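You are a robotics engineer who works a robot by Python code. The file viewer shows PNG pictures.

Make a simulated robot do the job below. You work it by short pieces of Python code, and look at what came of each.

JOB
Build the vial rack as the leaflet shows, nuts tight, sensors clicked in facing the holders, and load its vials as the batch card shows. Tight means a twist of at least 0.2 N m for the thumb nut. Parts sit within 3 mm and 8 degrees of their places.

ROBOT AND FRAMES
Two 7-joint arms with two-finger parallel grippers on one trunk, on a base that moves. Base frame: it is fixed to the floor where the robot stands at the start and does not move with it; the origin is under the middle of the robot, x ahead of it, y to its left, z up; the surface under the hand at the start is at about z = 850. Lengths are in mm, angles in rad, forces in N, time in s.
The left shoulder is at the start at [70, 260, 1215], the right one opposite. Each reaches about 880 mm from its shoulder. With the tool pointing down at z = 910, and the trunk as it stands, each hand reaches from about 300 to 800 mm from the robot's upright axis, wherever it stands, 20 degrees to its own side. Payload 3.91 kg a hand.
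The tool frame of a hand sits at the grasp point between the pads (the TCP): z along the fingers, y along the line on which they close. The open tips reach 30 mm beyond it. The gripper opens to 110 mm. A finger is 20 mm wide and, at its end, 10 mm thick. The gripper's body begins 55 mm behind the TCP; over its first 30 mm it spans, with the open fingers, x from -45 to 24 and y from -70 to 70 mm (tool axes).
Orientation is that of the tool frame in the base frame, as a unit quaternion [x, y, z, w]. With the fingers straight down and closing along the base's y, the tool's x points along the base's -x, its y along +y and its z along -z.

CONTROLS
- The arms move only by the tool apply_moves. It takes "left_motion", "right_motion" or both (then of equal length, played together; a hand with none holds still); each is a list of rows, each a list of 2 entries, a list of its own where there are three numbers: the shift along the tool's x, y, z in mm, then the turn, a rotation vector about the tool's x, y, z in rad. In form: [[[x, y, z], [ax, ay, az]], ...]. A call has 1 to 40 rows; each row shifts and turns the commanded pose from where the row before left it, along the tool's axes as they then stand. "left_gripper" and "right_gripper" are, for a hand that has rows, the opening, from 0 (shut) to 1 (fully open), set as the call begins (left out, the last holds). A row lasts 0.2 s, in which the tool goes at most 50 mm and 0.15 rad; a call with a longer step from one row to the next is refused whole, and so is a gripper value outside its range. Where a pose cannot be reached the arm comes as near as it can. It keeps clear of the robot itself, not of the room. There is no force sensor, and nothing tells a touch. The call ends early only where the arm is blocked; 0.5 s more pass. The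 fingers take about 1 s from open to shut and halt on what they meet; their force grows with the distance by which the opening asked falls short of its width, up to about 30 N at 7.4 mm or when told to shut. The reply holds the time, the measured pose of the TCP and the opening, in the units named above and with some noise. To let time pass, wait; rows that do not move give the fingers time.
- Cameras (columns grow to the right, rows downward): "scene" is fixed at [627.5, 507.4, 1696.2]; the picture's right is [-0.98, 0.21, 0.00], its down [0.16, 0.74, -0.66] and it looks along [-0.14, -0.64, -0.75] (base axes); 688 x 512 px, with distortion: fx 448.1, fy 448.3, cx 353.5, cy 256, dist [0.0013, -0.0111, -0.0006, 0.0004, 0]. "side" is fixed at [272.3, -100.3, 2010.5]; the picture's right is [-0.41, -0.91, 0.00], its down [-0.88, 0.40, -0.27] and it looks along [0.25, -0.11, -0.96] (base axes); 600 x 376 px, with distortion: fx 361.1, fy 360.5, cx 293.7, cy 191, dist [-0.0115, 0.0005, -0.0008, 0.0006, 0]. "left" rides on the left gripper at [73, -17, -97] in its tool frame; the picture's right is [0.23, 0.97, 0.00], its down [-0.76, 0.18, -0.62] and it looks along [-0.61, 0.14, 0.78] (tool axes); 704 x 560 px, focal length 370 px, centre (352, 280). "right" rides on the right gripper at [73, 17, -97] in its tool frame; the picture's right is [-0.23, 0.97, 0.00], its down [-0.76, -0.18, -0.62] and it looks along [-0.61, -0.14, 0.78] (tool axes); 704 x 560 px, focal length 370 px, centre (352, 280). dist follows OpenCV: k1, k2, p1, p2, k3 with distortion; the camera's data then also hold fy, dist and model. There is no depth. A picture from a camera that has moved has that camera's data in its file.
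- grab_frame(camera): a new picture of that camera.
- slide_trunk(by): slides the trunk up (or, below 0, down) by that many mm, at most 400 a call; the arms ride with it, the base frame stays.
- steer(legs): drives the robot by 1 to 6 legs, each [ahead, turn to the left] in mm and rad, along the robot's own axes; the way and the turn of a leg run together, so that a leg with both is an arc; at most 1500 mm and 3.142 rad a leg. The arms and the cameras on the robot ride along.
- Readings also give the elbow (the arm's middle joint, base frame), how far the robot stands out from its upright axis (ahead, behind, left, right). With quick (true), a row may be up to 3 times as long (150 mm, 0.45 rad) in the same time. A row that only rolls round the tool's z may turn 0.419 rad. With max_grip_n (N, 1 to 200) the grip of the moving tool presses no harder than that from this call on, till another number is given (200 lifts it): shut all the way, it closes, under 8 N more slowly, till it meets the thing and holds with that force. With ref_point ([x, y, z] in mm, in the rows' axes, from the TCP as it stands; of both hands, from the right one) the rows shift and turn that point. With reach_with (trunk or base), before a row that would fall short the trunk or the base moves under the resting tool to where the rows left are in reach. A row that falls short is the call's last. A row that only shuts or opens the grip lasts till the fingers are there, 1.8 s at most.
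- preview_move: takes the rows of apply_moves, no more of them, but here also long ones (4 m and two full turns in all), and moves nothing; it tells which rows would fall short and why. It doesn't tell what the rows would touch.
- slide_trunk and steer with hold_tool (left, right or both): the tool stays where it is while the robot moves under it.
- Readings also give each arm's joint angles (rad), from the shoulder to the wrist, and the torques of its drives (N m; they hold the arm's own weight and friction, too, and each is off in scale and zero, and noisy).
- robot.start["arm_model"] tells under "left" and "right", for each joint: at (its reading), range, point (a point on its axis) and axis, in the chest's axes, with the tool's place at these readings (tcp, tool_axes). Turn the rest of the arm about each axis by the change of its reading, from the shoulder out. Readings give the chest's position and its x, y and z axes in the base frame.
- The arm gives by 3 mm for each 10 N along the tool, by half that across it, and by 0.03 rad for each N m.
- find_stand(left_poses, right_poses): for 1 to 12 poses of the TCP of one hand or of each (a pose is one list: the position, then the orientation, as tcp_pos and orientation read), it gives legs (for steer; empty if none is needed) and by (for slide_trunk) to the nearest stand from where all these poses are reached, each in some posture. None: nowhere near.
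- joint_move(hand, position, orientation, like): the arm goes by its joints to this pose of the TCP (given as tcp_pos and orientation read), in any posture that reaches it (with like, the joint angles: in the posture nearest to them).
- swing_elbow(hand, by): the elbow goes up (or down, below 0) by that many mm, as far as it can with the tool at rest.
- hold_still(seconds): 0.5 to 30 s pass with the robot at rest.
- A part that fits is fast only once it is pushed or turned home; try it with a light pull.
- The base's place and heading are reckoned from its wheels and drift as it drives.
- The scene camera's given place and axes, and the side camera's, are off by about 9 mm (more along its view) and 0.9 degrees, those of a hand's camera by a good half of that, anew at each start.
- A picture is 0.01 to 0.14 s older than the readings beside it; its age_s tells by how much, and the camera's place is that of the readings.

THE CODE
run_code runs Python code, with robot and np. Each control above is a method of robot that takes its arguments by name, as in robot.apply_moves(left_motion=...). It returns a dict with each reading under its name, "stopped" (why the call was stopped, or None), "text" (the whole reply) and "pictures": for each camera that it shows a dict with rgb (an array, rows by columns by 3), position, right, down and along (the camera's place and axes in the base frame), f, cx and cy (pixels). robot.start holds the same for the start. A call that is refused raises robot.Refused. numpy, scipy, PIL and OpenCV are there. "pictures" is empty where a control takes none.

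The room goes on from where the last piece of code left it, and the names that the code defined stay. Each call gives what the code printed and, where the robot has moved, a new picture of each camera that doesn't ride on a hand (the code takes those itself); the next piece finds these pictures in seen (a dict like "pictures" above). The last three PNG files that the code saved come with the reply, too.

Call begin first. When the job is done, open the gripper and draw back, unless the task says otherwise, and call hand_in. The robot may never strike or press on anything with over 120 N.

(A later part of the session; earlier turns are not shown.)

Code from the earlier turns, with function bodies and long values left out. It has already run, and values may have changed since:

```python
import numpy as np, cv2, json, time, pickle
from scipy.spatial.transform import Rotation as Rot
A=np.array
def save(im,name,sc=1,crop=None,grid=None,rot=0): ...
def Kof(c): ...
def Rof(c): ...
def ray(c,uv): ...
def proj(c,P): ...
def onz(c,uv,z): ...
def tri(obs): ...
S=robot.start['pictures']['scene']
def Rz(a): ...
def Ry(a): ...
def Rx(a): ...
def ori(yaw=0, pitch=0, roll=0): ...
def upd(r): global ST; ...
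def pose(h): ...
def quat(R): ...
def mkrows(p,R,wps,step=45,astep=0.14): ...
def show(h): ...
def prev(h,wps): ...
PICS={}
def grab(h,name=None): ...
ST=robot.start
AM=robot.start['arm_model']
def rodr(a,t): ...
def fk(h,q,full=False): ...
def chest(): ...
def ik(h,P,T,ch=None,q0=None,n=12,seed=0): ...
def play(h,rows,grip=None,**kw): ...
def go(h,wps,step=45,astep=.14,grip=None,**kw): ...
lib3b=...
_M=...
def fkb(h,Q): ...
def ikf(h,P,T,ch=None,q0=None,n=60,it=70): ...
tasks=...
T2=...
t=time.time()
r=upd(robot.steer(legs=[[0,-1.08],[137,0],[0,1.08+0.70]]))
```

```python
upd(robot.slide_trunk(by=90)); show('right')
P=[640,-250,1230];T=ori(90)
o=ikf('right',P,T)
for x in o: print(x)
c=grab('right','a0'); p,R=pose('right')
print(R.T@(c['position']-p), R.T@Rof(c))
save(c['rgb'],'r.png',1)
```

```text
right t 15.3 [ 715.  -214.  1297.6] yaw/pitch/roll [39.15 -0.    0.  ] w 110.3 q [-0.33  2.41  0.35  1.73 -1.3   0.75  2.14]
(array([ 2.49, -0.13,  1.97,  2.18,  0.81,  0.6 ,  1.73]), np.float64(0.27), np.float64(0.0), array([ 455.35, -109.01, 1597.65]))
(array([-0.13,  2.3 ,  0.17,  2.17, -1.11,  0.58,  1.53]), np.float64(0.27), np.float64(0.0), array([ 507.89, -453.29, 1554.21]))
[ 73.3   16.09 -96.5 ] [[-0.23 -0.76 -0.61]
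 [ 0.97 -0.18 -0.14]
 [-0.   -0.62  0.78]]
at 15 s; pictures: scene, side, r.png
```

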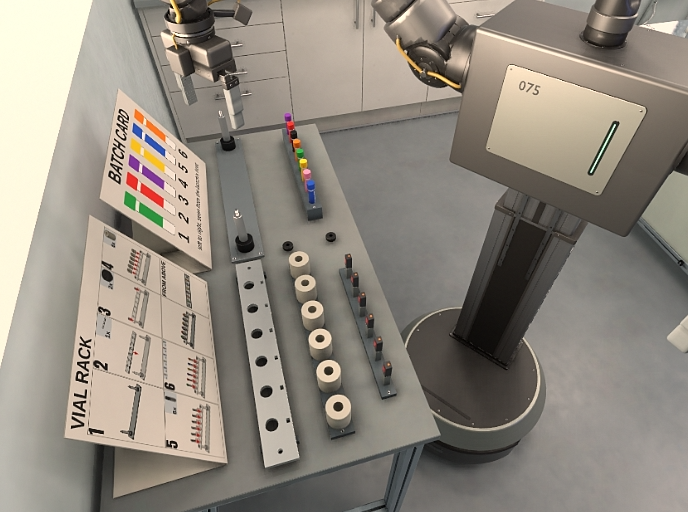

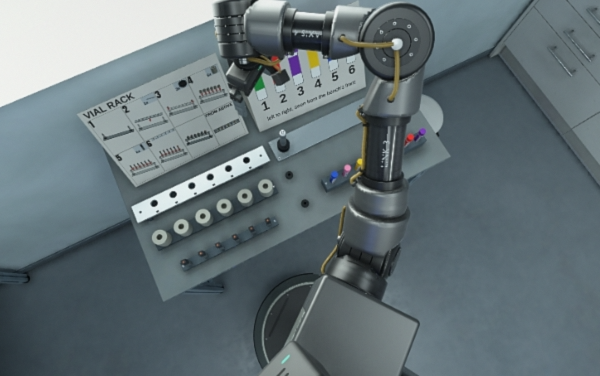

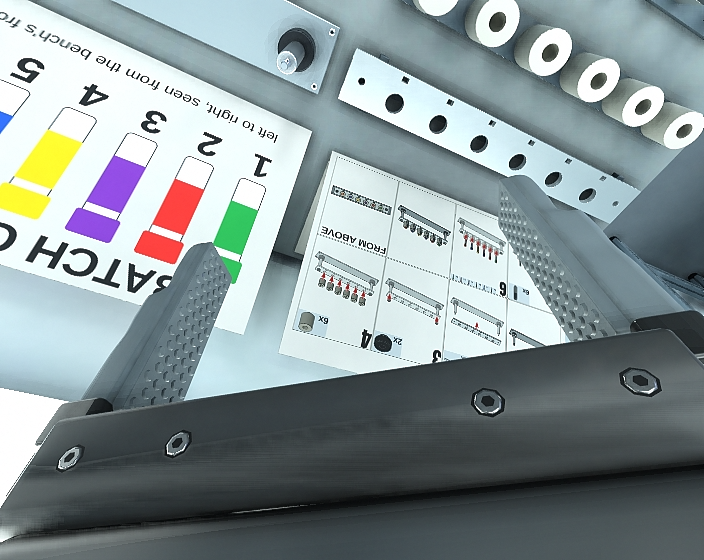

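```python
for i in range(4):
    r=robot.grab_frame(camera='right'); c=r['pictures']['right']; print(c['position'],np.round(c['along'],4).tolist(),c['age_s'])
print(r['text'])
for i in range(4):
    r=upd(robot.hold_still(seconds=.5)); print(r['right_tcp_pos'],r['right_orientation'],r['robot x, y, heading'],r['chest position'])
QA=[1.8,.5,-2.1,1.8,-1.1,.1,0]
for P in ([680,-120,1160],[700,-150,1200]):
    print(ikf('right',P,ori(90),q0=QA))
```

```text
[ 648.  -247.8 1394.1] [0.5591, 0.2742, -0.7825] 0.095
[ 648.  -247.8 1394.1] [0.5591, 0.2742, -0.7825] 0.095
[ 648.  -247.8 1394.1] [0.5591, 0.2742, -0.7825] 0.095
[ 648.  -247.8 1394.1] [0.5591, 0.2742, -0.7825] 0.095
taken
[713.1, -215.3, 1297.3] [-0.335, 0.942, 0.0, 0.0] [66.8, -117.4, 0.689] [64.0, -120.3, 1304.1]
[712.9, -215.4, 1297.5] [-0.335, 0.942, 0.0, 0.0] [66.8, -117.4, 0.689] [64.3, -120.0, 1303.3]
[712.9, -215.5, 1297.5] [-0.335, 0.942, 0.0, 0.0] [66.8, -117.4, 0.689] [64.3, -120.0, 1303.3]
[712.9, -215.4, 1297.5] [-0.335, 0.942, 0.0, 0.0] [66.8, -117.4, 0.689] [64.4, -120.0, 1303.3]
[(array([ 2.32,  0.84, -2.31,  1.93, -1.27,  0.4 ,  1.66]), np.float64(0.19), np.float64(0.0), array([ 615.43, -348.56, 1472.21]))]
[(array([ 2.44,  0.86, -2.38,  1.86, -1.34,  0.48,  1.51]), np.float64(0.12), np.float64(0.0), array([ 599.76, -370.76, 1490.49]))]
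at 17 s; pictures: scene, side
```

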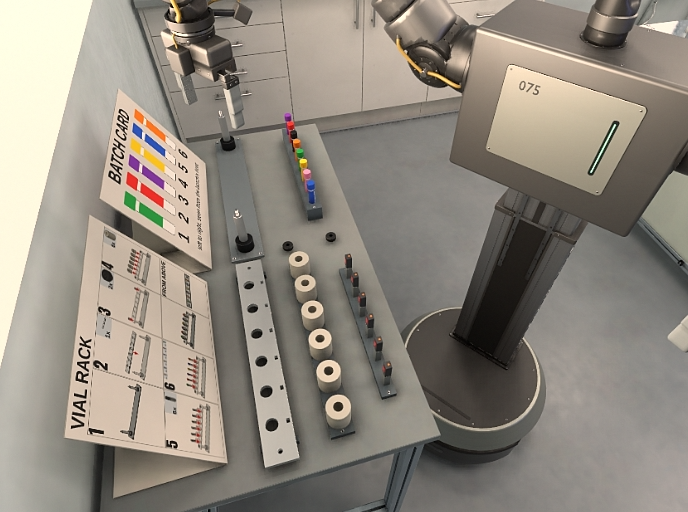

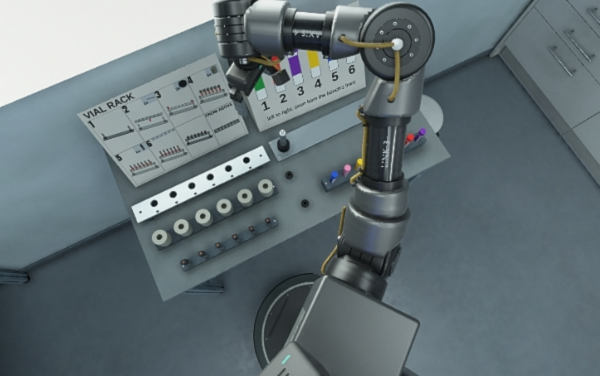

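```python
c=grab('right'); p,R=pose('right'); print(R.T@(c['position']-p), np.round(R.T@Rof(c),4).tolist())
try:
    r=upd(robot.joint_move(hand='right',position=[680,-120,1200],orientation=quat(ori(90)),like=[2.4,.84,-2.33,1.9,-1.3,.45,1.6])); print(r['text'])
except robot.Refused as e: print(e)
upd(robot.hold_still(seconds=1)); show('right')
c=grab('right','a1'); p,R=pose('right'); print(R.T@(c['position']-p), np.round(R.T@Rof(c),4).tolist()); save(c['rgb'],'r.png',1)
```

```text
[ 72.5   15.96 -96.7 ] [[-0.2245, -0.7626, -0.6067], [0.9745, -0.1752, -0.1404], [0.0008, -0.6228, 0.7824]]
time: 23.2
left_tcp_pos: [234.3, 351.6, 1351.1]
left_orientation: [0.816, -0.579, -0.002, -0.002]
left_gripper_width: 109.9
left_joint angles: [2.693, 0.517, -2.183, 1.93, -1.309, 0.881, -2.265]
left_joint torques: [15.14, -4.99, 5.3, -4.77, 0.06, 0.09, -0.19]
left_elbow: [-22.8, 357.6, 1604.1]
right_tcp_pos: [680.5, -120.0, 1199.5]
right_orientation: [-0.706, 0.709, 0.0, 0.0]
right_gripper_width: 110.3
right_joint angles: [2.405, 0.813, -2.311, 1.904, -1.321, 0.48, 1.632]
right_joint torques: [17.09, -8.66, 6.54, -2.78, 0.18, -0.3, 0.09]
right_elbow: [606.3, -348.7, 1497.4]
trunk travel left (down, up): [-815.0, 125.0]
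robot x, y, heading: [66.8, -117.4, 0.689]
stands out: [537.0, 284.0, 503.0, 602.0]
chest position: [63.9, -118.9, 1304.6]
chest axes: [[0.7743, 0.6328, -0.0001], [-0.6328, 0.7743, -0.0001], [0.0, 0.0002, 1.0]]
right t 24.2 [ 680.8 -119.8 1199.2] yaw/pitch/roll [89.76 -0.    0.  ] w 110.3 q [ 2.4   0.81 -2.31  1.9  -1.32  0.48  1.63]
[ 74.17  16.29 -97.7 ] [[-0.2276, -0.7612, -0.6072], [0.9738, -0.1785, -0.1412], [-0.0009, -0.6234, 0.7819]]
at 24 s; pictures: scene, side, r.png
```

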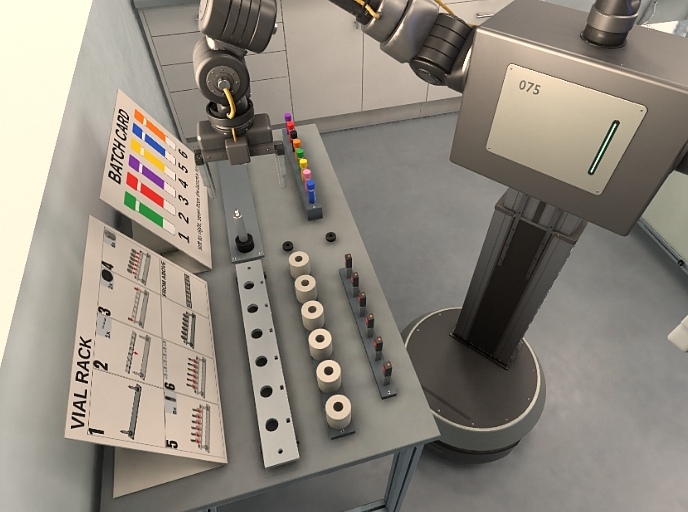

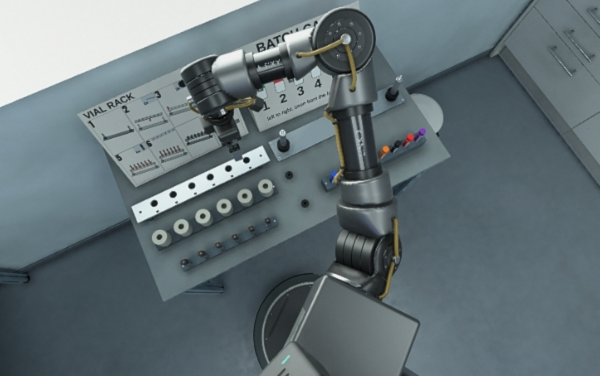

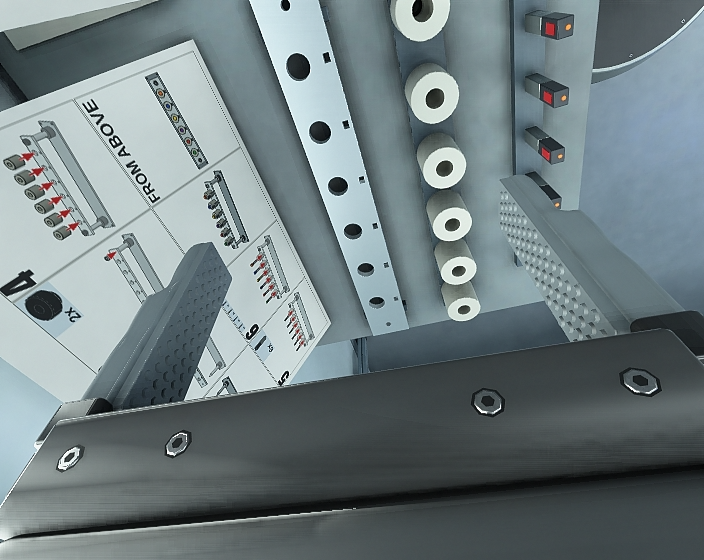

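```python
a0,a1=PICS['a0'],PICS['a1']
BR,e=tri([(a0,(333,152)),(a1,(193,40))]);print(BR,e)
print('hole6',*tri([(a0,(394,103)),(a1,(298,66))]))
print('hole1',*tri([(a0,(587,195)),(a1,(376,302))]))
print('fromabove F',*tri([(a0,(384,240)),(a1,(152,199))]))
print('nut icon',*tri([(a0,(383,343)),(a1,(43,304))]))
print('BL',onz(a1,(330,322),BR[2]))
lf=PICS['leaf0']
print('TL',*tri([(lf,(704-579/2,560-514/2)),(S,(65,438))]))
```

```text
[ 830.24 -188.92  854.53] [0.46 0.46]
hole6 [ 732.51 -143.82  864.35] [0.07 0.07]
hole1 [713.19 169.97 890.38] [0.91 0.91]
fromabove F [ 826.55 -117.26 1056.85] [5.3 5.3]
nut icon [ 942.4   -60.96 1083.98] [0.27 0.27]
BL [802.54 228.7  854.53]
TL [ 943.56  235.53 1112.7 ] [2.43 2.43]
at 24 s; pictures: none, as the robot has not moved
```

```python
lib5 = r'''
CP0=A([73.,17,-97]); 
CR0=Rof(dict(right=[-0.2272,0.9738,0],down=[-0.7615,-0.1777,-0.6233],along=[-0.607,-0.1416,0.782]))
QA=[1.8,.5,-2.1,1.8,-1.1,.1,0]
def look(X,R,d,px=(352,150)):
    v=CR0@A([(px[0]-352)/369.5,(px[1]-280)/369.5,1]);v/=np.linalg.norm(v)
    return A(X,float)-R@(CP0+v*d)
HP=A([[sx*10,sy*68,30] for sx in(-1,1) for sy in(-1,1)]+[[x,y,z] for x in(-45,24) for y in(-70,70) for z in(-55,-85)]+[[x,y,z] for x in (60,100) for y in(-10,45) for z in(-90,-130)],float)
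LN=A([-0.864,-0.056,0.5]);LB=A([830,-189,855.])
def clr(P,R):
    W=HP@R.T+P; return ((W-LB)@LN).min().round(),W[:,2].min().round()
def qnow(h='right'): return A(ST[h+'_joint angles'])
def snap(name,h='right',wait=.6):
    if wait: upd(robot.hold_still(seconds=wait))
    c=grab(h,name); c['q']=qnow(h); c['w']=ST[h+'_gripper_width']; return c
'''
open('lib5.py','w').write(lib5); exec(lib5)
LU=A([803-830,229+189,0.]);LV=A([148,9,255.])
for u,v in [(.25,.22),(.75,.22),(.75,.64),(.25,.64)]:
    X=LB+u*LU+v*LV
    for yaw,pit,rol in [(40,40,0),(90,-15,35),(90,-15,45),(60,15,35),(120,-30,25)]:
      for s in (1,-1):
        R=ori(yaw,pit,s*rol); P=look(X,R,200)
        if R[0,2]<0.2: continue
        o=ikf('right',P,R,q0=QA[:6]+[1.6])[0]
        print(u,v,(yaw,pit,s*rol),P,clr(P,R),o[0],o[1],o[2])
```

```text
0.25 0.22 (40, 40, 0) [ 817.19 -117.64  987.31] (np.float64(11.0), np.float64(958.0)) [ 1.31  1.22 -1.63  1.77 -0.62 -0.44  1.89] 0.74 0.0
0.25 0.22 (40, 40, 0) [ 817.19 -117.64  987.31] (np.float64(11.0), np.float64(958.0)) [ 1.31  1.22 -1.63  1.77 -0.62 -0.44  1.89] 0.74 0.0
0.25 0.22 (90, -15, -35) [804.8  -54.01 982.63] (np.float64(20.0), np.float64(919.0)) [ 1.71  0.51 -2.26  1.5  -1.26 -0.42  1.64] 0.2 0.0
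0.25 0.22 (90, -15, -45) [792.29 -56.6  972.95] (np.float64(35.0), np.float64(903.0)) [ 1.67  0.47 -2.32  1.61 -1.32 -0.64  1.84] 0.15 0.0
0.25 0.22 (60, 15, -35) [806.1  -66.6  987.31] (np.float64(33.0), np.float64(923.0)) [ 1.7   0.65 -2.18  1.62 -1.21 -0.56  2.3 ] 0.25 0.0
0.25 0.22 (120, -30, -25) [798.85 -57.78 979.48] (np.float64(24.0), np.float64(926.0)) [ 1.71  0.54 -2.25  1.56 -1.26 -0.48  1.12] 0.21 0.0
0.75 0.22 (40, 40, 0) [803.69  91.36 987.31] (np.float64(11.0), np.float64(958.0)) [ 1.39  0.7  -1.64  1.46 -0.78 -0.55  2.11] 0.69 0.0
0.75 0.22 (40, 40, 0) [803.69  91.36 987.31] (np.float64(11.0), np.float64(958.0)) [ 1.39  0.7  -1.64  1.46 -0.78 -0.55  2.11] 0.69 0.0
0.75 0.22 (90, -15, -35) [791.3  154.99 982.63] (np.float64(20.0), np.float64(919.0)) [ 1.43 -0.12 -1.76  0.19 -1.26 -0.51  0.92] 0.16 0.0
0.75 0.22 (90, -15, -45) [778.79 152.4  972.95] (np.float64(35.0), np.float64(903.0)) [ 1.44 -0.01 -1.92  0.65 -1.33 -0.63  1.31] 0.14 0.0
0.75 0.22 (60, 15, -35) [792.6  142.4  987.31] (np.float64(33.0), np.float64(923.0)) [ 1.56  0.09 -2.07  0.83 -1.24 -0.33  2.1 ] 0.23 0.0
0.75 0.22 (120, -30, -25) [785.35 151.22 979.48] (np.float64(24.0), np.float64(926.0)) [ 1.49 -0.03 -2.05  0.56 -1.29 -0.31  0.71] 0.17 0.0
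0.75 0.64 (40, 40, 0) [ 865.85   95.14 1094.41] (np.float64(11.0), np.float64(1065.0)) [ 1.66  0.66 -1.76  1.27 -0.88 -0.28  2.11] 0.59 0.0
0.75 0.64 (40, 40, 0) [ 865.85   95.14 1094.41] (np.float64(11.0), np.float64(1065.0)) [ 1.66  0.66 -1.76  1.27 -0.88 -0.28  2.11] 0.59 0.0
0.75 0.64 (90, -15, -35) [ 853.46  158.77 1089.73] (np.float64(20.0), np.float64(1026.0)) [ 1.71 -0.23 -2.57  0.39 -0.99  0.79  1.49] 0.0 224.0
0.75 0.64 (90, -15, -45) [ 840.95  156.18 1080.05] (np.float64(35.0), np.float64(1011.0)) [ 1.48  0.07 -1.27  0.46 -1.24 -1.08  0.7 ] 0.23 0.0
0.75 0.64 (60, 15, -35) [ 854.76  146.18 1094.41] (np.float64(32.0), np.float64(1030.0)) [ 1.66 -0.   -2.13  0.42 -1.25 -0.09  1.77] 0.22 0.0
0.75 0.64 (120, -30, -25) [ 847.51  155.   1086.58] (np.float64(24.0), np.float64(1033.0)) [ 1.65 -0.18 -2.57  0.35 -1.11  0.54  0.8 ] 0.0 120.0
0.25 0.64 (40, 40, 0) [ 879.35 -113.86 1094.41] (np.float64(11.0), np.float64(1065.0)) [ 1.67  1.17 -1.73  1.6  -0.85 -0.23  1.91] 0.62 0.0
0.25 0.64 (40, 40, 0) [ 879.35 -113.86 1094.41] (np.float64(11.0), np.float64(1065.0)) [ 1.67  1.17 -1.73  1.6  -0.85 -0.23  1.91] 0.62 0.0
0.25 0.64 (90, -15, -35) [ 866.96  -50.23 1089.73] (np.float64(20.0), np.float64(1026.0)) [ 1.89  0.52 -2.27  1.32 -1.28 -0.24  1.39] 0.19 0.0
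0.25 0.64 (90, -15, -45) [ 854.45  -52.82 1080.05] (np.float64(35.0), np.float64(1011.0)) [ 1.87  0.54 -2.29  1.5  -1.29 -0.48  1.56] 0.17 0.0
0.25 0.64 (60, 15, -35) [ 868.26  -62.82 1094.41] (np.float64(32.0), np.float64(1030.0)) [ 1.91  0.65 -2.2   1.45 -1.22 -0.34  2.07] 0.24 0.0
0.25 0.64 (120, -30, -25) [ 861.01  -54.   1086.58] (np.float64(24.0), np.float64(1033.0)) [ 1.9   0.55 -2.26  1.4  -1.27 -0.29  0.87] 0.2 0.0
at 24 s; pictures: none, as the robot has not moved
```

```python
R=ori(12,35,0)
Ps=[look(LB+u*LU+v*LV,R,215) for u,v in [(.22,.64),(.22,.22),(.72,.22),(.72,.64)]]
for P in Ps: print(P,clr(P,R),ikf('right',P,R,q0=QA[:6]+[2.3])[0][:3])
wp=[([720,-120,1140],R)]+[(P,R) for P in Ps]
r=prev('right',wp)
if 'every row' in r['text'] and min(clr(P,R)[0] for P in Ps)>25:
    go('right',[wp[0]])
    for i,P in enumerate(Ps):
        go('right',[(P,R)],step=30); c=snap('lf%d'%i); show('right')
    go('right',[([720,80,1130],R)])
    save(np.vstack([PICS['lf1']['rgb'][:380],PICS['lf0']['rgb'][:380]]),'r1.png',2,rot=2)
    save(np.vstack([PICS['lf2']['rgb'][:380],PICS['lf3']['rgb'][:380]]),'r2.png',2,rot=2)
```

```text
[ 862.86 -104.15 1107.52] (np.float64(53.0), np.float64(1077.0)) (array([ 1.88,  0.97, -1.96,  1.63, -1.15, -0.38,  2.65]), np.float64(0.32), np.float64(0.0))
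[ 800.7  -107.93 1000.42] (np.float64(54.0), np.float64(970.0)) (array([ 1.5 ,  1.02, -1.74,  1.81, -1.13, -0.67,  2.74]), np.float64(0.26), np.float64(0.0))
[ 787.2   101.07 1000.42] (np.float64(54.0), np.float64(970.0)) (array([ 1.42,  0.47, -1.55,  1.29, -1.28, -0.7 ,  2.77]), np.float64(0.18), np.float64(0.0))
[ 849.36  104.85 1107.52] (np.float64(53.0), np.float64(1077.0)) (array([ 1.72,  0.42, -1.81,  1.09, -1.22, -0.35,  2.69]), np.float64(0.25), np.float64(0.0))
right hand would fall short: row 3 (row 3: joint 5, 7 at its end (1 is at the shoulder); short by 8.0 mm and 0.192 rad; another posture of the arm reaches the last pose; with reach_with the robot looks for a place from which the rows are in reach)
at 24 s; pictures: scene, side
```

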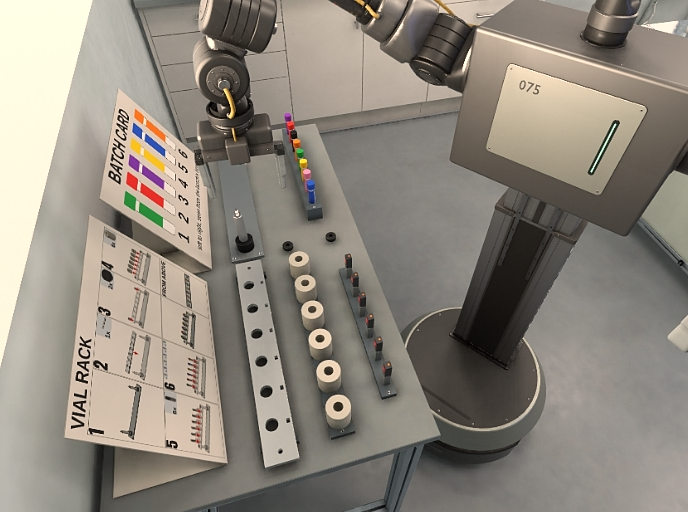

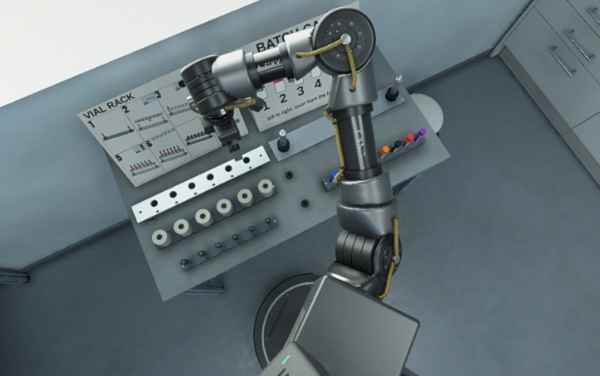

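```python
R=ori(22,33,-8)
Ps=[look(LB+u*LU+v*LV,R,215) for u,v in [(.22,.64),(.22,.22),(.72,.22),(.72,.64)]]
for P in Ps: print(P,clr(P,R))
wp=[([800,-110,1170],R)]+[(P,R) for P in Ps]
r=prev('right',wp)
if 'every row' in r['text'] and min(clr(P,R)[0] for P in Ps)>25:
    go('right',[wp[0]])
    for i,P in enumerate(Ps):
        go('right',[(P,R)],step=30); c=snap('lf%d'%i); show('right')
    go('right',[([760,80,1130],R)])
    save(np.vstack([PICS['lf1']['rgb'][:380],PICS['lf0']['rgb'][:380]]),'r1.png',2,rot=2)
    save(np.vstack([PICS['lf2']['rgb'][:380],PICS['lf3']['rgb'][:380]]),'r2.png',2,rot=2)
```

```text
[ 863.78  -98.6  1108.71] (np.float64(51.0), np.float64(1070.0))
[ 801.62 -102.38 1001.61] (np.float64(52.0), np.float64(963.0))
[ 788.12  106.62 1001.61] (np.float64(52.0), np.float64(963.0))
[ 850.28  110.4  1108.71] (np.float64(51.0), np.float64(1070.0))
every row is in reach
right t 29.5 [ 866.4  -98.4 1107.7] yaw/pitch/roll [22.04 33.18 -8.47] w 110.3 q [ 1.96  0.88 -2.12  1.59 -1.12 -0.33  2.58]
right t 31.6 [ 800.5 -103.  1002.5] yaw/pitch/roll [21.51 33.1  -7.56] w 110.3 q [ 1.71  0.92 -2.07  1.79 -1.06 -0.58  2.74]
right t 34.2 [ 787.1  106.8 1002.4] yaw/pitch/roll [22.2  32.88 -7.96] w 110.3 q [ 1.63  0.37 -1.97  1.27 -1.16 -0.42  2.82]
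right t 36.1 [ 851.1  112.1 1106.5] yaw/pitch/roll [22.31 32.76 -7.97] w 110.3 q [ 1.78  0.34 -1.96  1.01 -1.2  -0.22  2.58]
at 37 s; pictures: scene, side, r1.png, r2.png
```

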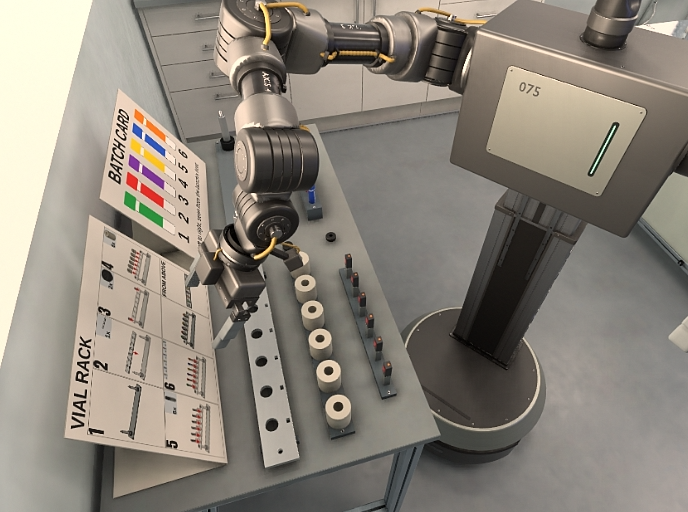

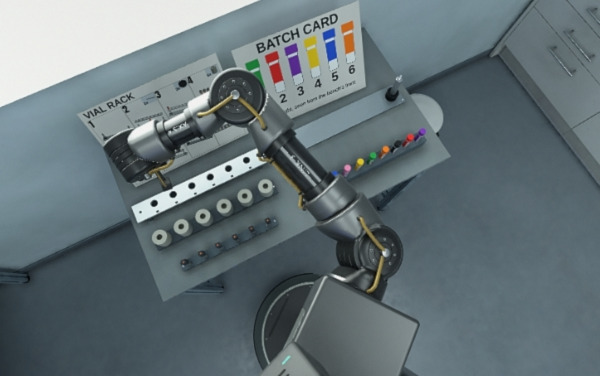

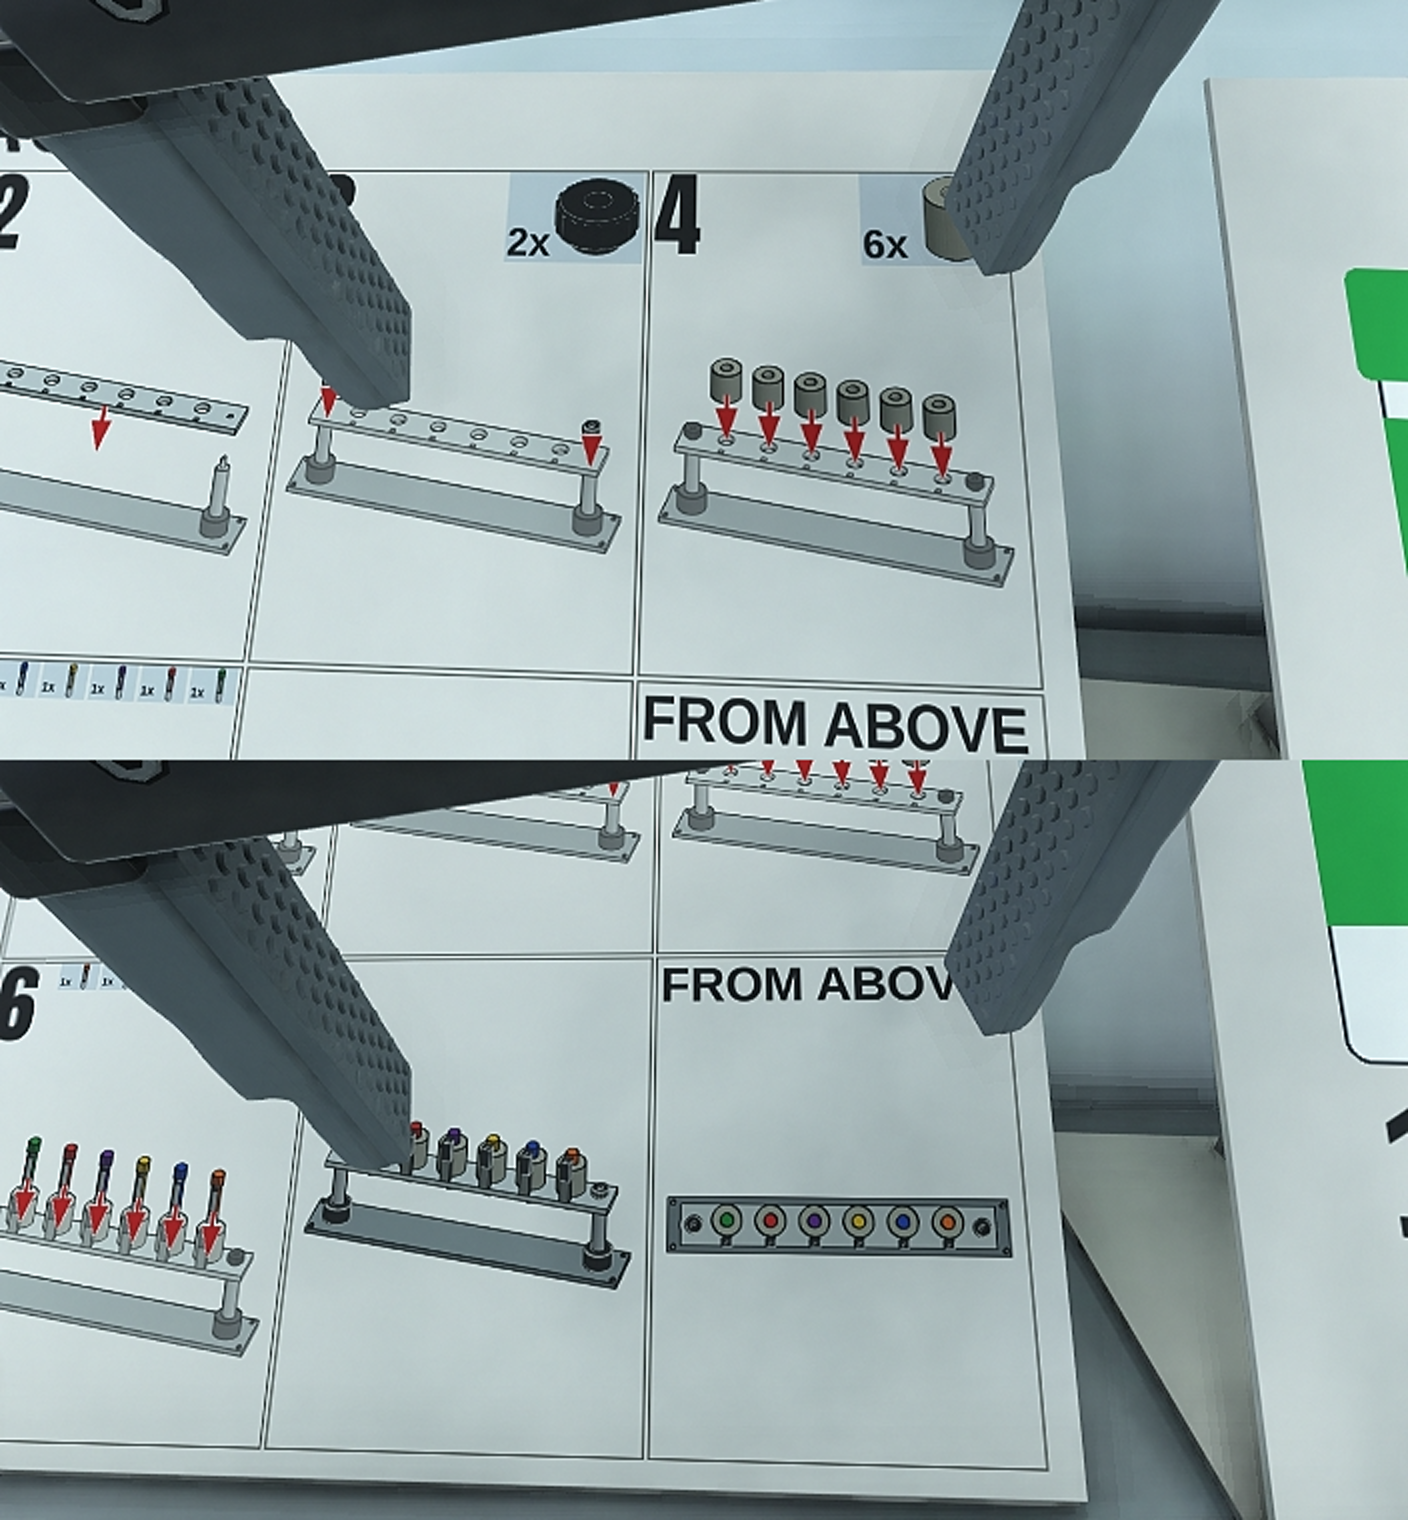

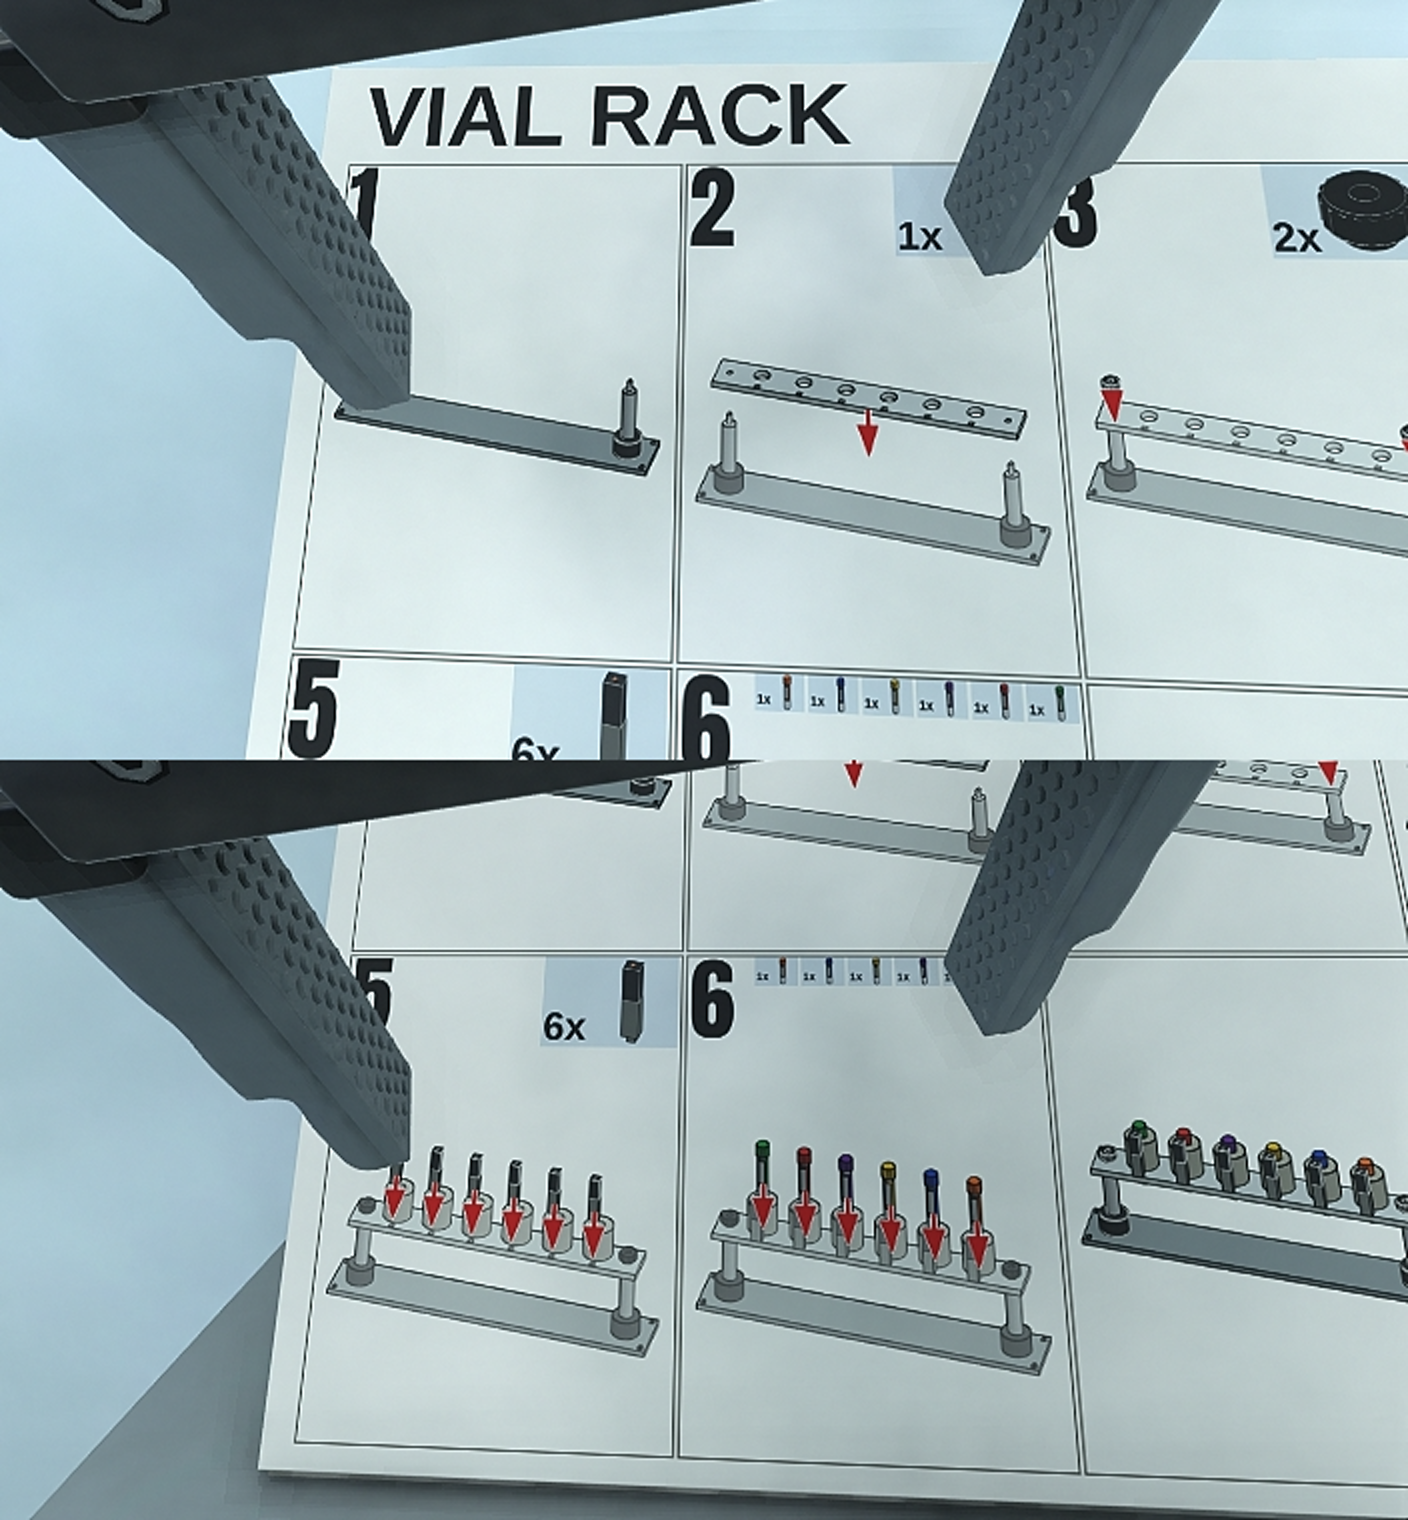

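```python
lib6 = r'''
LOG=[]
def applyrows(p,R,rows):
    for d,w in rows:
        p=p+R@A(d); R=R@Rot.from_rotvec(w).as_matrix()
    return p,R
def mv(wps,h='right',step=45,astep=.14,grip=None,check=False,**kw):
    p,R=CMD[h]; rows=mkrows(p,R,wps,step,astep)
    if check:
        r=robot.preview_move(**{h+'_motion':rows if len(rows)<=40 else mkrows(p,R,wps,150,.4)})
        if 'every row' not in r['text']: raise RuntimeError(r['text'])
    r=play(h,rows,grip,**kw)
    if r.get('stopped') or any('short' in k for k in r):
        CMD[h]=pose(h); raise RuntimeError('move ended early')
    CMD[h]=(A(wps[-1][0],float),wps[-1][1]); return r
def dev(h='right'):
    p,R=pose(h); return np.r_[p-CMD[h][0],1000*Rot.from_matrix(R@CMD[h][1].T).as_rotvec()]
def camtool(c):
    R=Rof(c)@CR0.T; return A(c['position'])-R@CP0,R
def snap(name,h='right',wait=.5):
    if wait: upd(robot.hold_still(seconds=wait))
    c=grab(h,name); c['q']=qnow(h); c['w']=ST[h+'_gripper_width']; c['cmd']=CMD[h]; c['chest']=chest(); c['tau']=A(ST[h+'_joint torques']); c['t']=ST['time']; return c
def sheet(names,fn,cols=2,h=400,sc=1):
    ims=[]
    for n in names:
        im=PICS[n]['rgb'][:h].copy(); cv2.putText(im,n,(5,h-8),0,.6,(255,255,0),2); ims.append(im)
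    while len(ims)%cols: ims.append(ims[0]*0)
    save(np.vstack([np.hstack(ims[i:i+cols]) for i in range(0,len(ims),cols)]),fn,sc)
'''
open('lib6.py','w').write(lib6); exec(lib6)
go('right',[([690,80,1080],ori(90))]); upd(robot.hold_still(seconds=1))
CMD={'right':pose('right'),'left':pose('left')}
views=[([690,120,1010],90),([690,0,1010],90),([680,-130,1010],90),([600,-130,1010],90),([560,0,1010],90),([560,120,1010],90),([600,150,1010],180),([640,30,1010],180),([660,-130,1010],180),([660,-130,1010],270),([660,0,1010],270),([660,150,1010],270)]
for i,(P,y) in enumerate(views):
    mv([(P,ori(y))],check=True); c=snap('b%d'%i); p,R=camtool(c)
    print(i,dev(),np.r_[p-CMD['right'][0],1000*Rot.from_matrix(R@CMD['right'][1].T).as_rotvec()],qnow(),ST['chest position'])
sheet(['b%d'%i for i in range(6)],'r1.png');sheet(['b%d'%i for i in range(6,12)],'r2.png')
```

```text
0 [ 1.9   0.    0.3  -1.41  1.41  0.  ] [ 2.37 -0.59  0.18 -1.16  2.34  1.38] [ 1.76  0.25 -2.16  1.17 -1.13  0.38  1.63] [65.7, -119.6, 1299.0]
1 [-0.3   0.6   2.7   1.41  1.41  2.83] [ 0.84  0.01  0.45 -0.36  1.52  2.93] [ 1.84  0.58 -2.16  1.61 -1.12  0.21  1.69] [64.3, -119.6, 1299.6]
2 [ 0.8  -0.6  -1.1   0.    2.83  1.41] [ 1.8   0.73 -1.03 -0.03  1.71  1.78] [ 1.89  0.93 -2.17  1.91 -1.19  0.07  1.63] [64.2, -119.8, 1300.7]
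3 [-0.5  -1.2   1.2   0.    2.83  1.41] [ 0.04 -1.07  1.74 -0.18  2.52  2.99] [ 1.88  0.92 -2.13  2.22 -1.21 -0.03  1.92] [64.3, -119.7, 1299.8]
4 [-1.    0.7   1.   -1.41  1.41  2.83] [-0.53  0.6   1.65 -1.32  3.06  1.84] [ 1.83  0.53 -2.05  2.06 -1.16  0.04  2.16] [63.6, -119.4, 1297.7]
5 [ 1.6  -0.2   1.8   0.    0.    2.83] [ 1.51 -0.73  1.56  1.34  2.26  2.33] [ 1.76  0.25 -2.01  1.64 -1.17  0.16  2.06] [64.8, -119.4, 1305.1]
6 [ 0.2 -1.6  1.3  2.   6.   4. ] [ 0.42 -2.32  0.86  0.79  4.76  1.29] [ 1.82  0.16 -2.2   1.43 -1.01  0.33  0.4 ] [63.9, -120.0, 1306.5]
7 [ 0.1 -1.6 -0.6  2.   6.   4. ] [ 0.45 -1.72 -0.47  3.23  5.15  3.18] [ 1.85  0.49 -2.19  1.72 -1.05  0.18  0.31] [63.1, -119.4, 1305.3]
8 [-0.6 -2.5  0.8  2.   6.   4. ] [ 0.94 -2.56  0.64  1.41  4.27  2.62] [ 1.89  0.94 -2.17  1.99 -1.19  0.04  0.12] [63.6, -120.5, 1305.0]
9 [1.5  0.   1.   0.   2.83 5.66] [ 1.09 -2.02  0.64 -0.51  0.12  4.11] [ 1.9   0.93 -2.18  1.99 -1.18  0.04 -1.45] [64.0, -119.5, 1302.1]
10 [-0.5   0.9   2.    1.41  1.41  2.83] [-0.    1.23  0.89  1.89  1.45  3.26] [ 1.81  0.6  -2.09  1.72 -1.16  0.14 -1.36] [64.0, -119.0, 1302.1]
11 [-1.9   1.    2.6   2.83 -0.    2.83] [ 0.02  1.32  2.93  0.94 -0.08  4.23] [ 1.74  0.18 -2.1   1.16 -1.17  0.35 -1.45] [64.0, -119.4, 1302.6]
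at 67 s; pictures: scene, side, r1.png, r2.png
```

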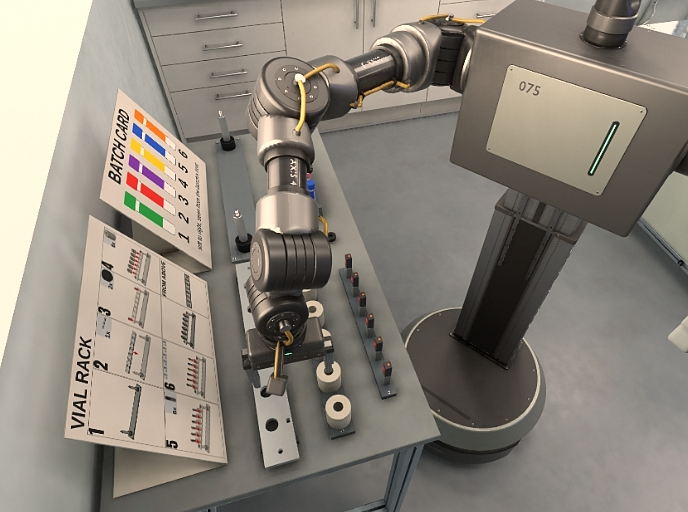

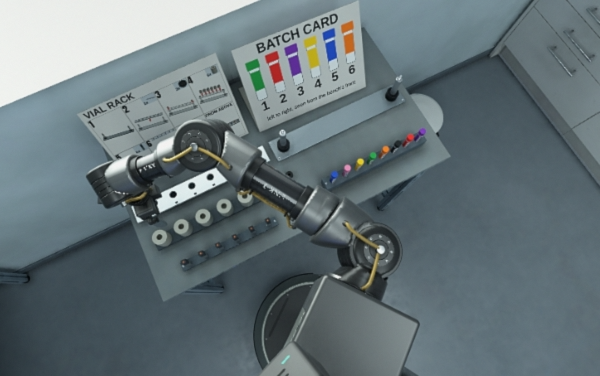

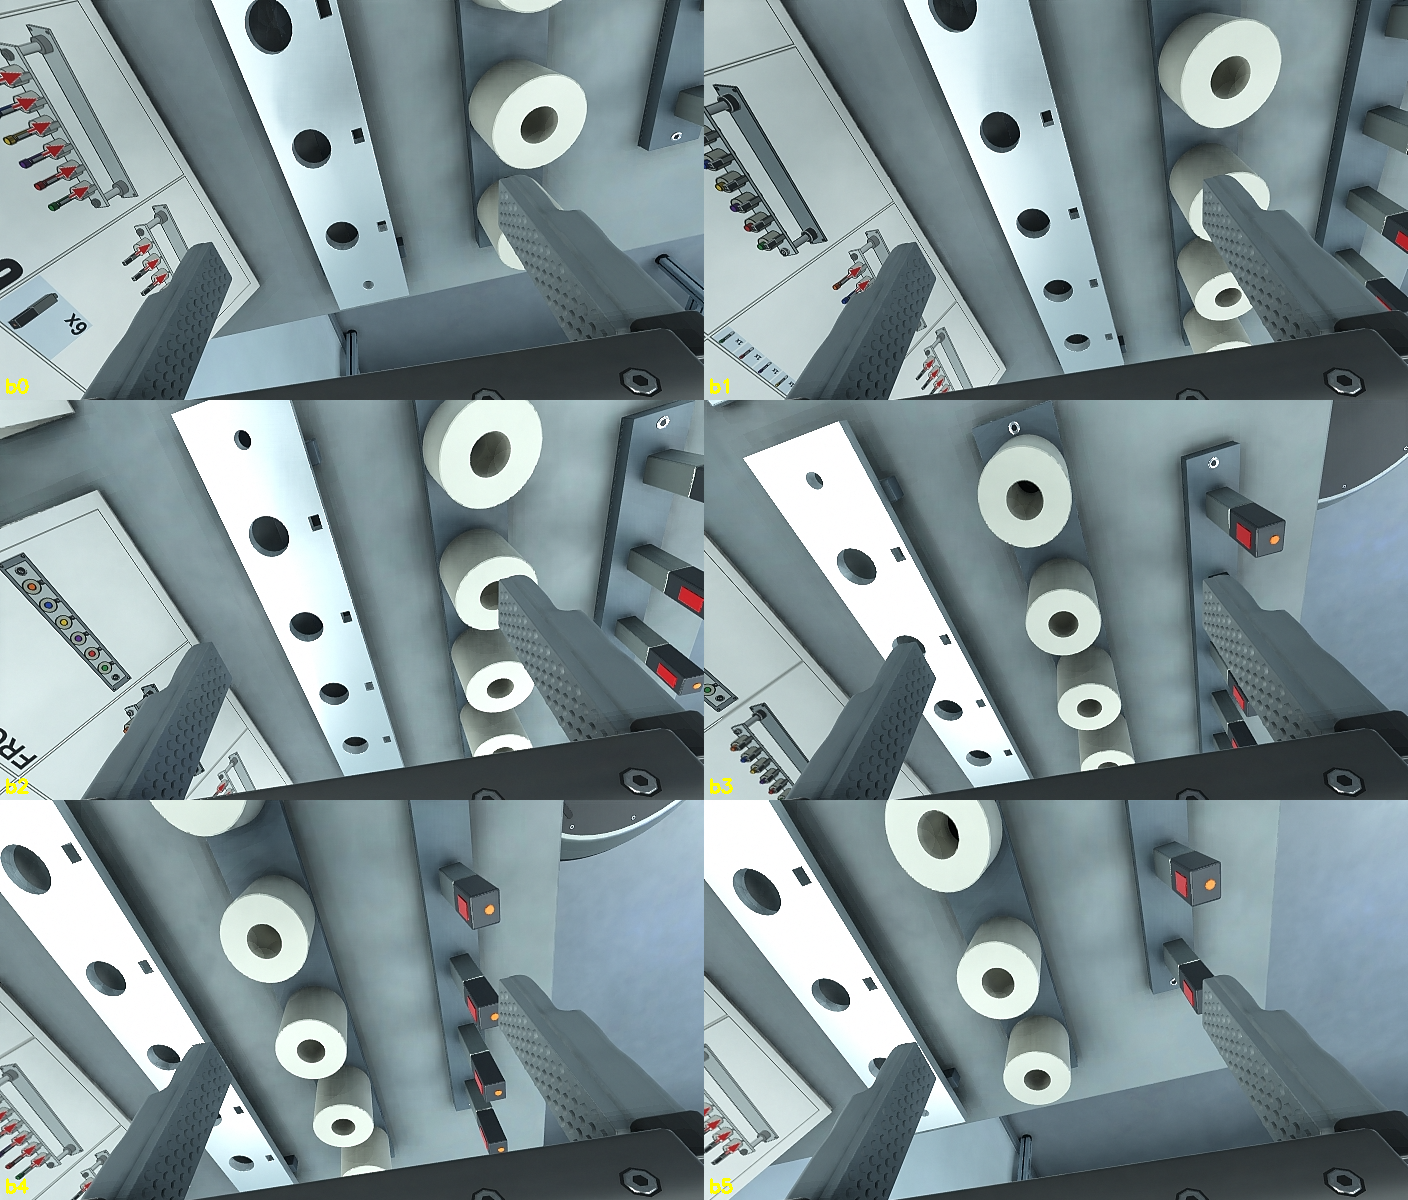

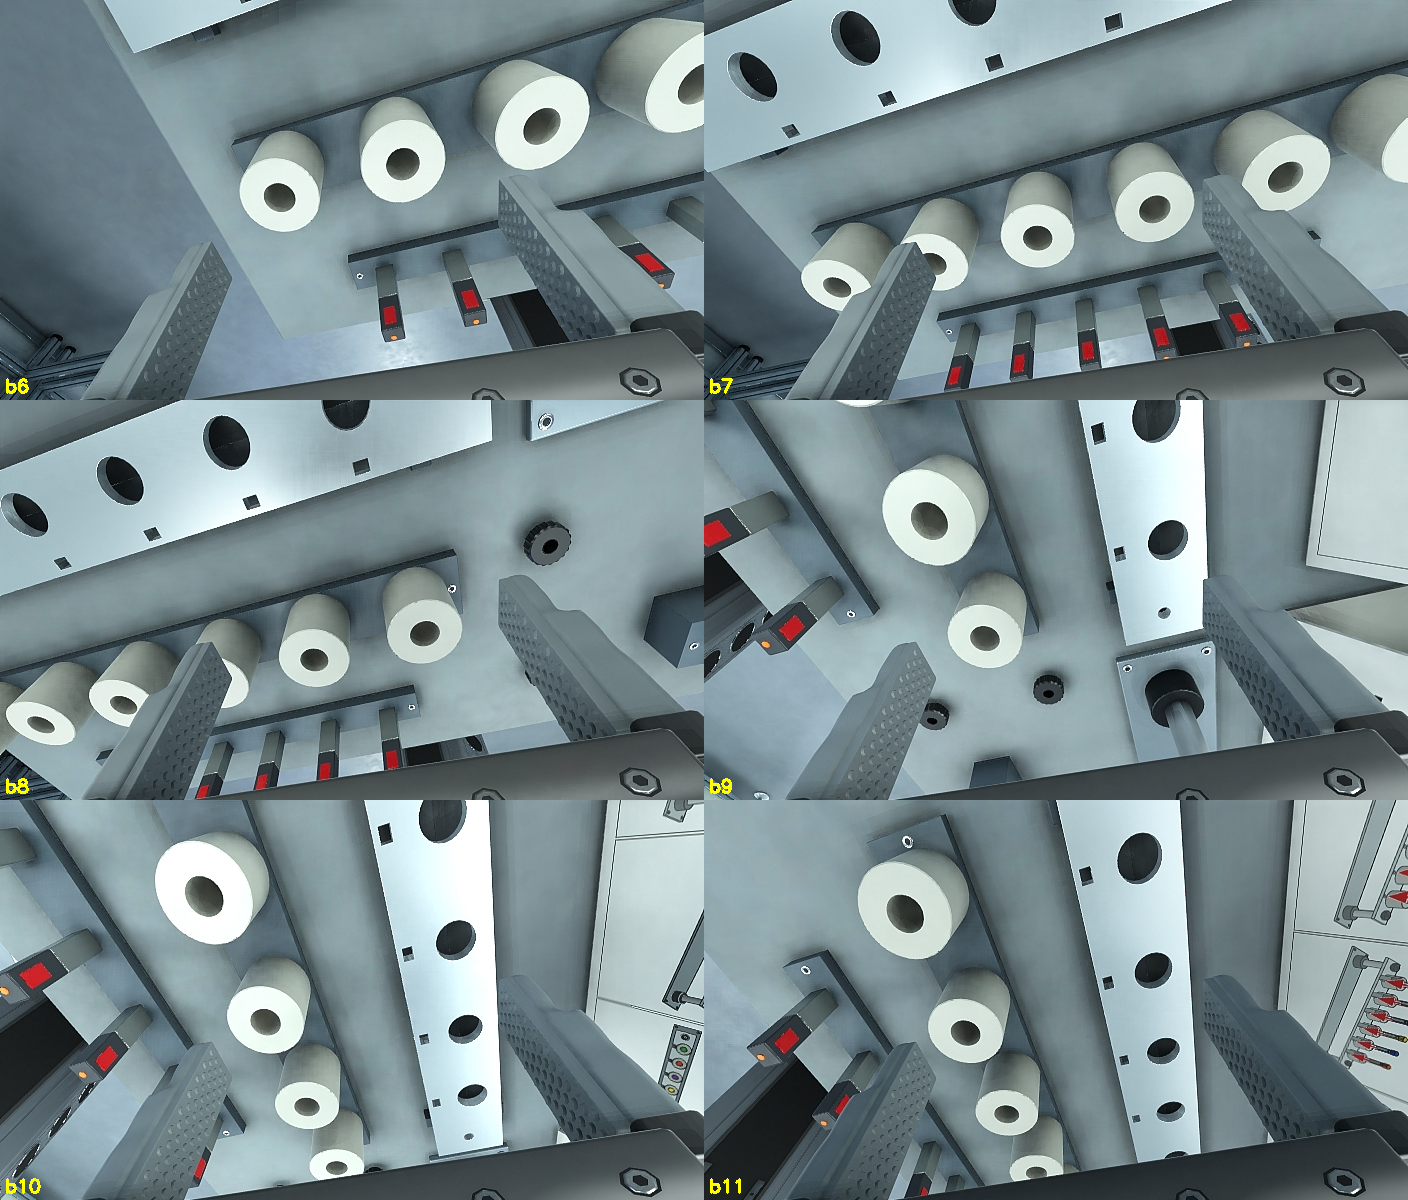

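```python
g=PICS
def T(*a): 
    P,e=tri([(g[n],uv) for n,uv in a]); return P,e
print('h1',*T(('b0',(342,235)),('b11',(435,57)),('b7',(48,76))))
print('h2',*T(('b0',(311,148)),('b11',(449,170)),('b7',(152,37))))
print('h6',*T(('b2',(268,136)),('b9',(464,139)),('b3',(152,166))))
print('e0',*T(('b0',(368,285)),('b5',(222,312))))
print('e1',*T(('b2',(242,39)),('b9',(460,213)),('b3',(110,80))))
print('H1',*T(('b6',(279,197)),('b11',(201,108)),('b5',(333,279))))
print('H2',*T(('b6',(402,163)),('b11',(261,232)),('b5',(292,182))))
print('H6',*T(('b8',(424,233)),('b9',(281,239)),('b3',(320,100))))
print('S1',*T(('b6',(394,338)),('b11',(57,257))))
print('S6',*T(('b3',(570,139)),('b9',(61,244))))
print('nut1',*T(('b8',(550,146)),('b9',(345,291))))
for n,uv in[('b2',(250,132)),('b2',(288,140))]: print(onz(g[n],uv,865))
save(g['b2']['rgb'],'r1.png',5,(160,0,400,200),grid=20)
save(g['b3']['rgb'],'r2.png',4,(260,0,620,200),grid=20)
```

```text
h1 [713.64 184.2  876.03] [1.24 0.63 1.42]
h2 [717.01 118.11 876.37] [1.06 0.59 1.33]
h6 [ 728.42 -145.05  878.61] [1.28 0.64 0.76]
e0 [705.93 238.3  871.72] [0.99 0.99]
e1 [ 723.29 -194.41  880.21] [1.33 0.61 0.93]
H1 [591.55 193.99 912.87] [1.71 1.39 0.57]
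H2 [595.67 121.72 915.07] [0.71 0.57 0.21]
H6 [ 608.59 -166.01  915.43] [1.17 1.24 0.99]
S1 [488.11 145.08 939.66] [0.39 0.39]
S6 [ 500.27 -130.02  940.02] [0.4 0.4]
nut1 [ 626.92 -254.35  869.64] [0.11 0.11]
[ 743.8  -146.31  865.  ]
[ 722.06 -136.17  865.  ]
at 67 s; pictures: r1.png, r2.png
```

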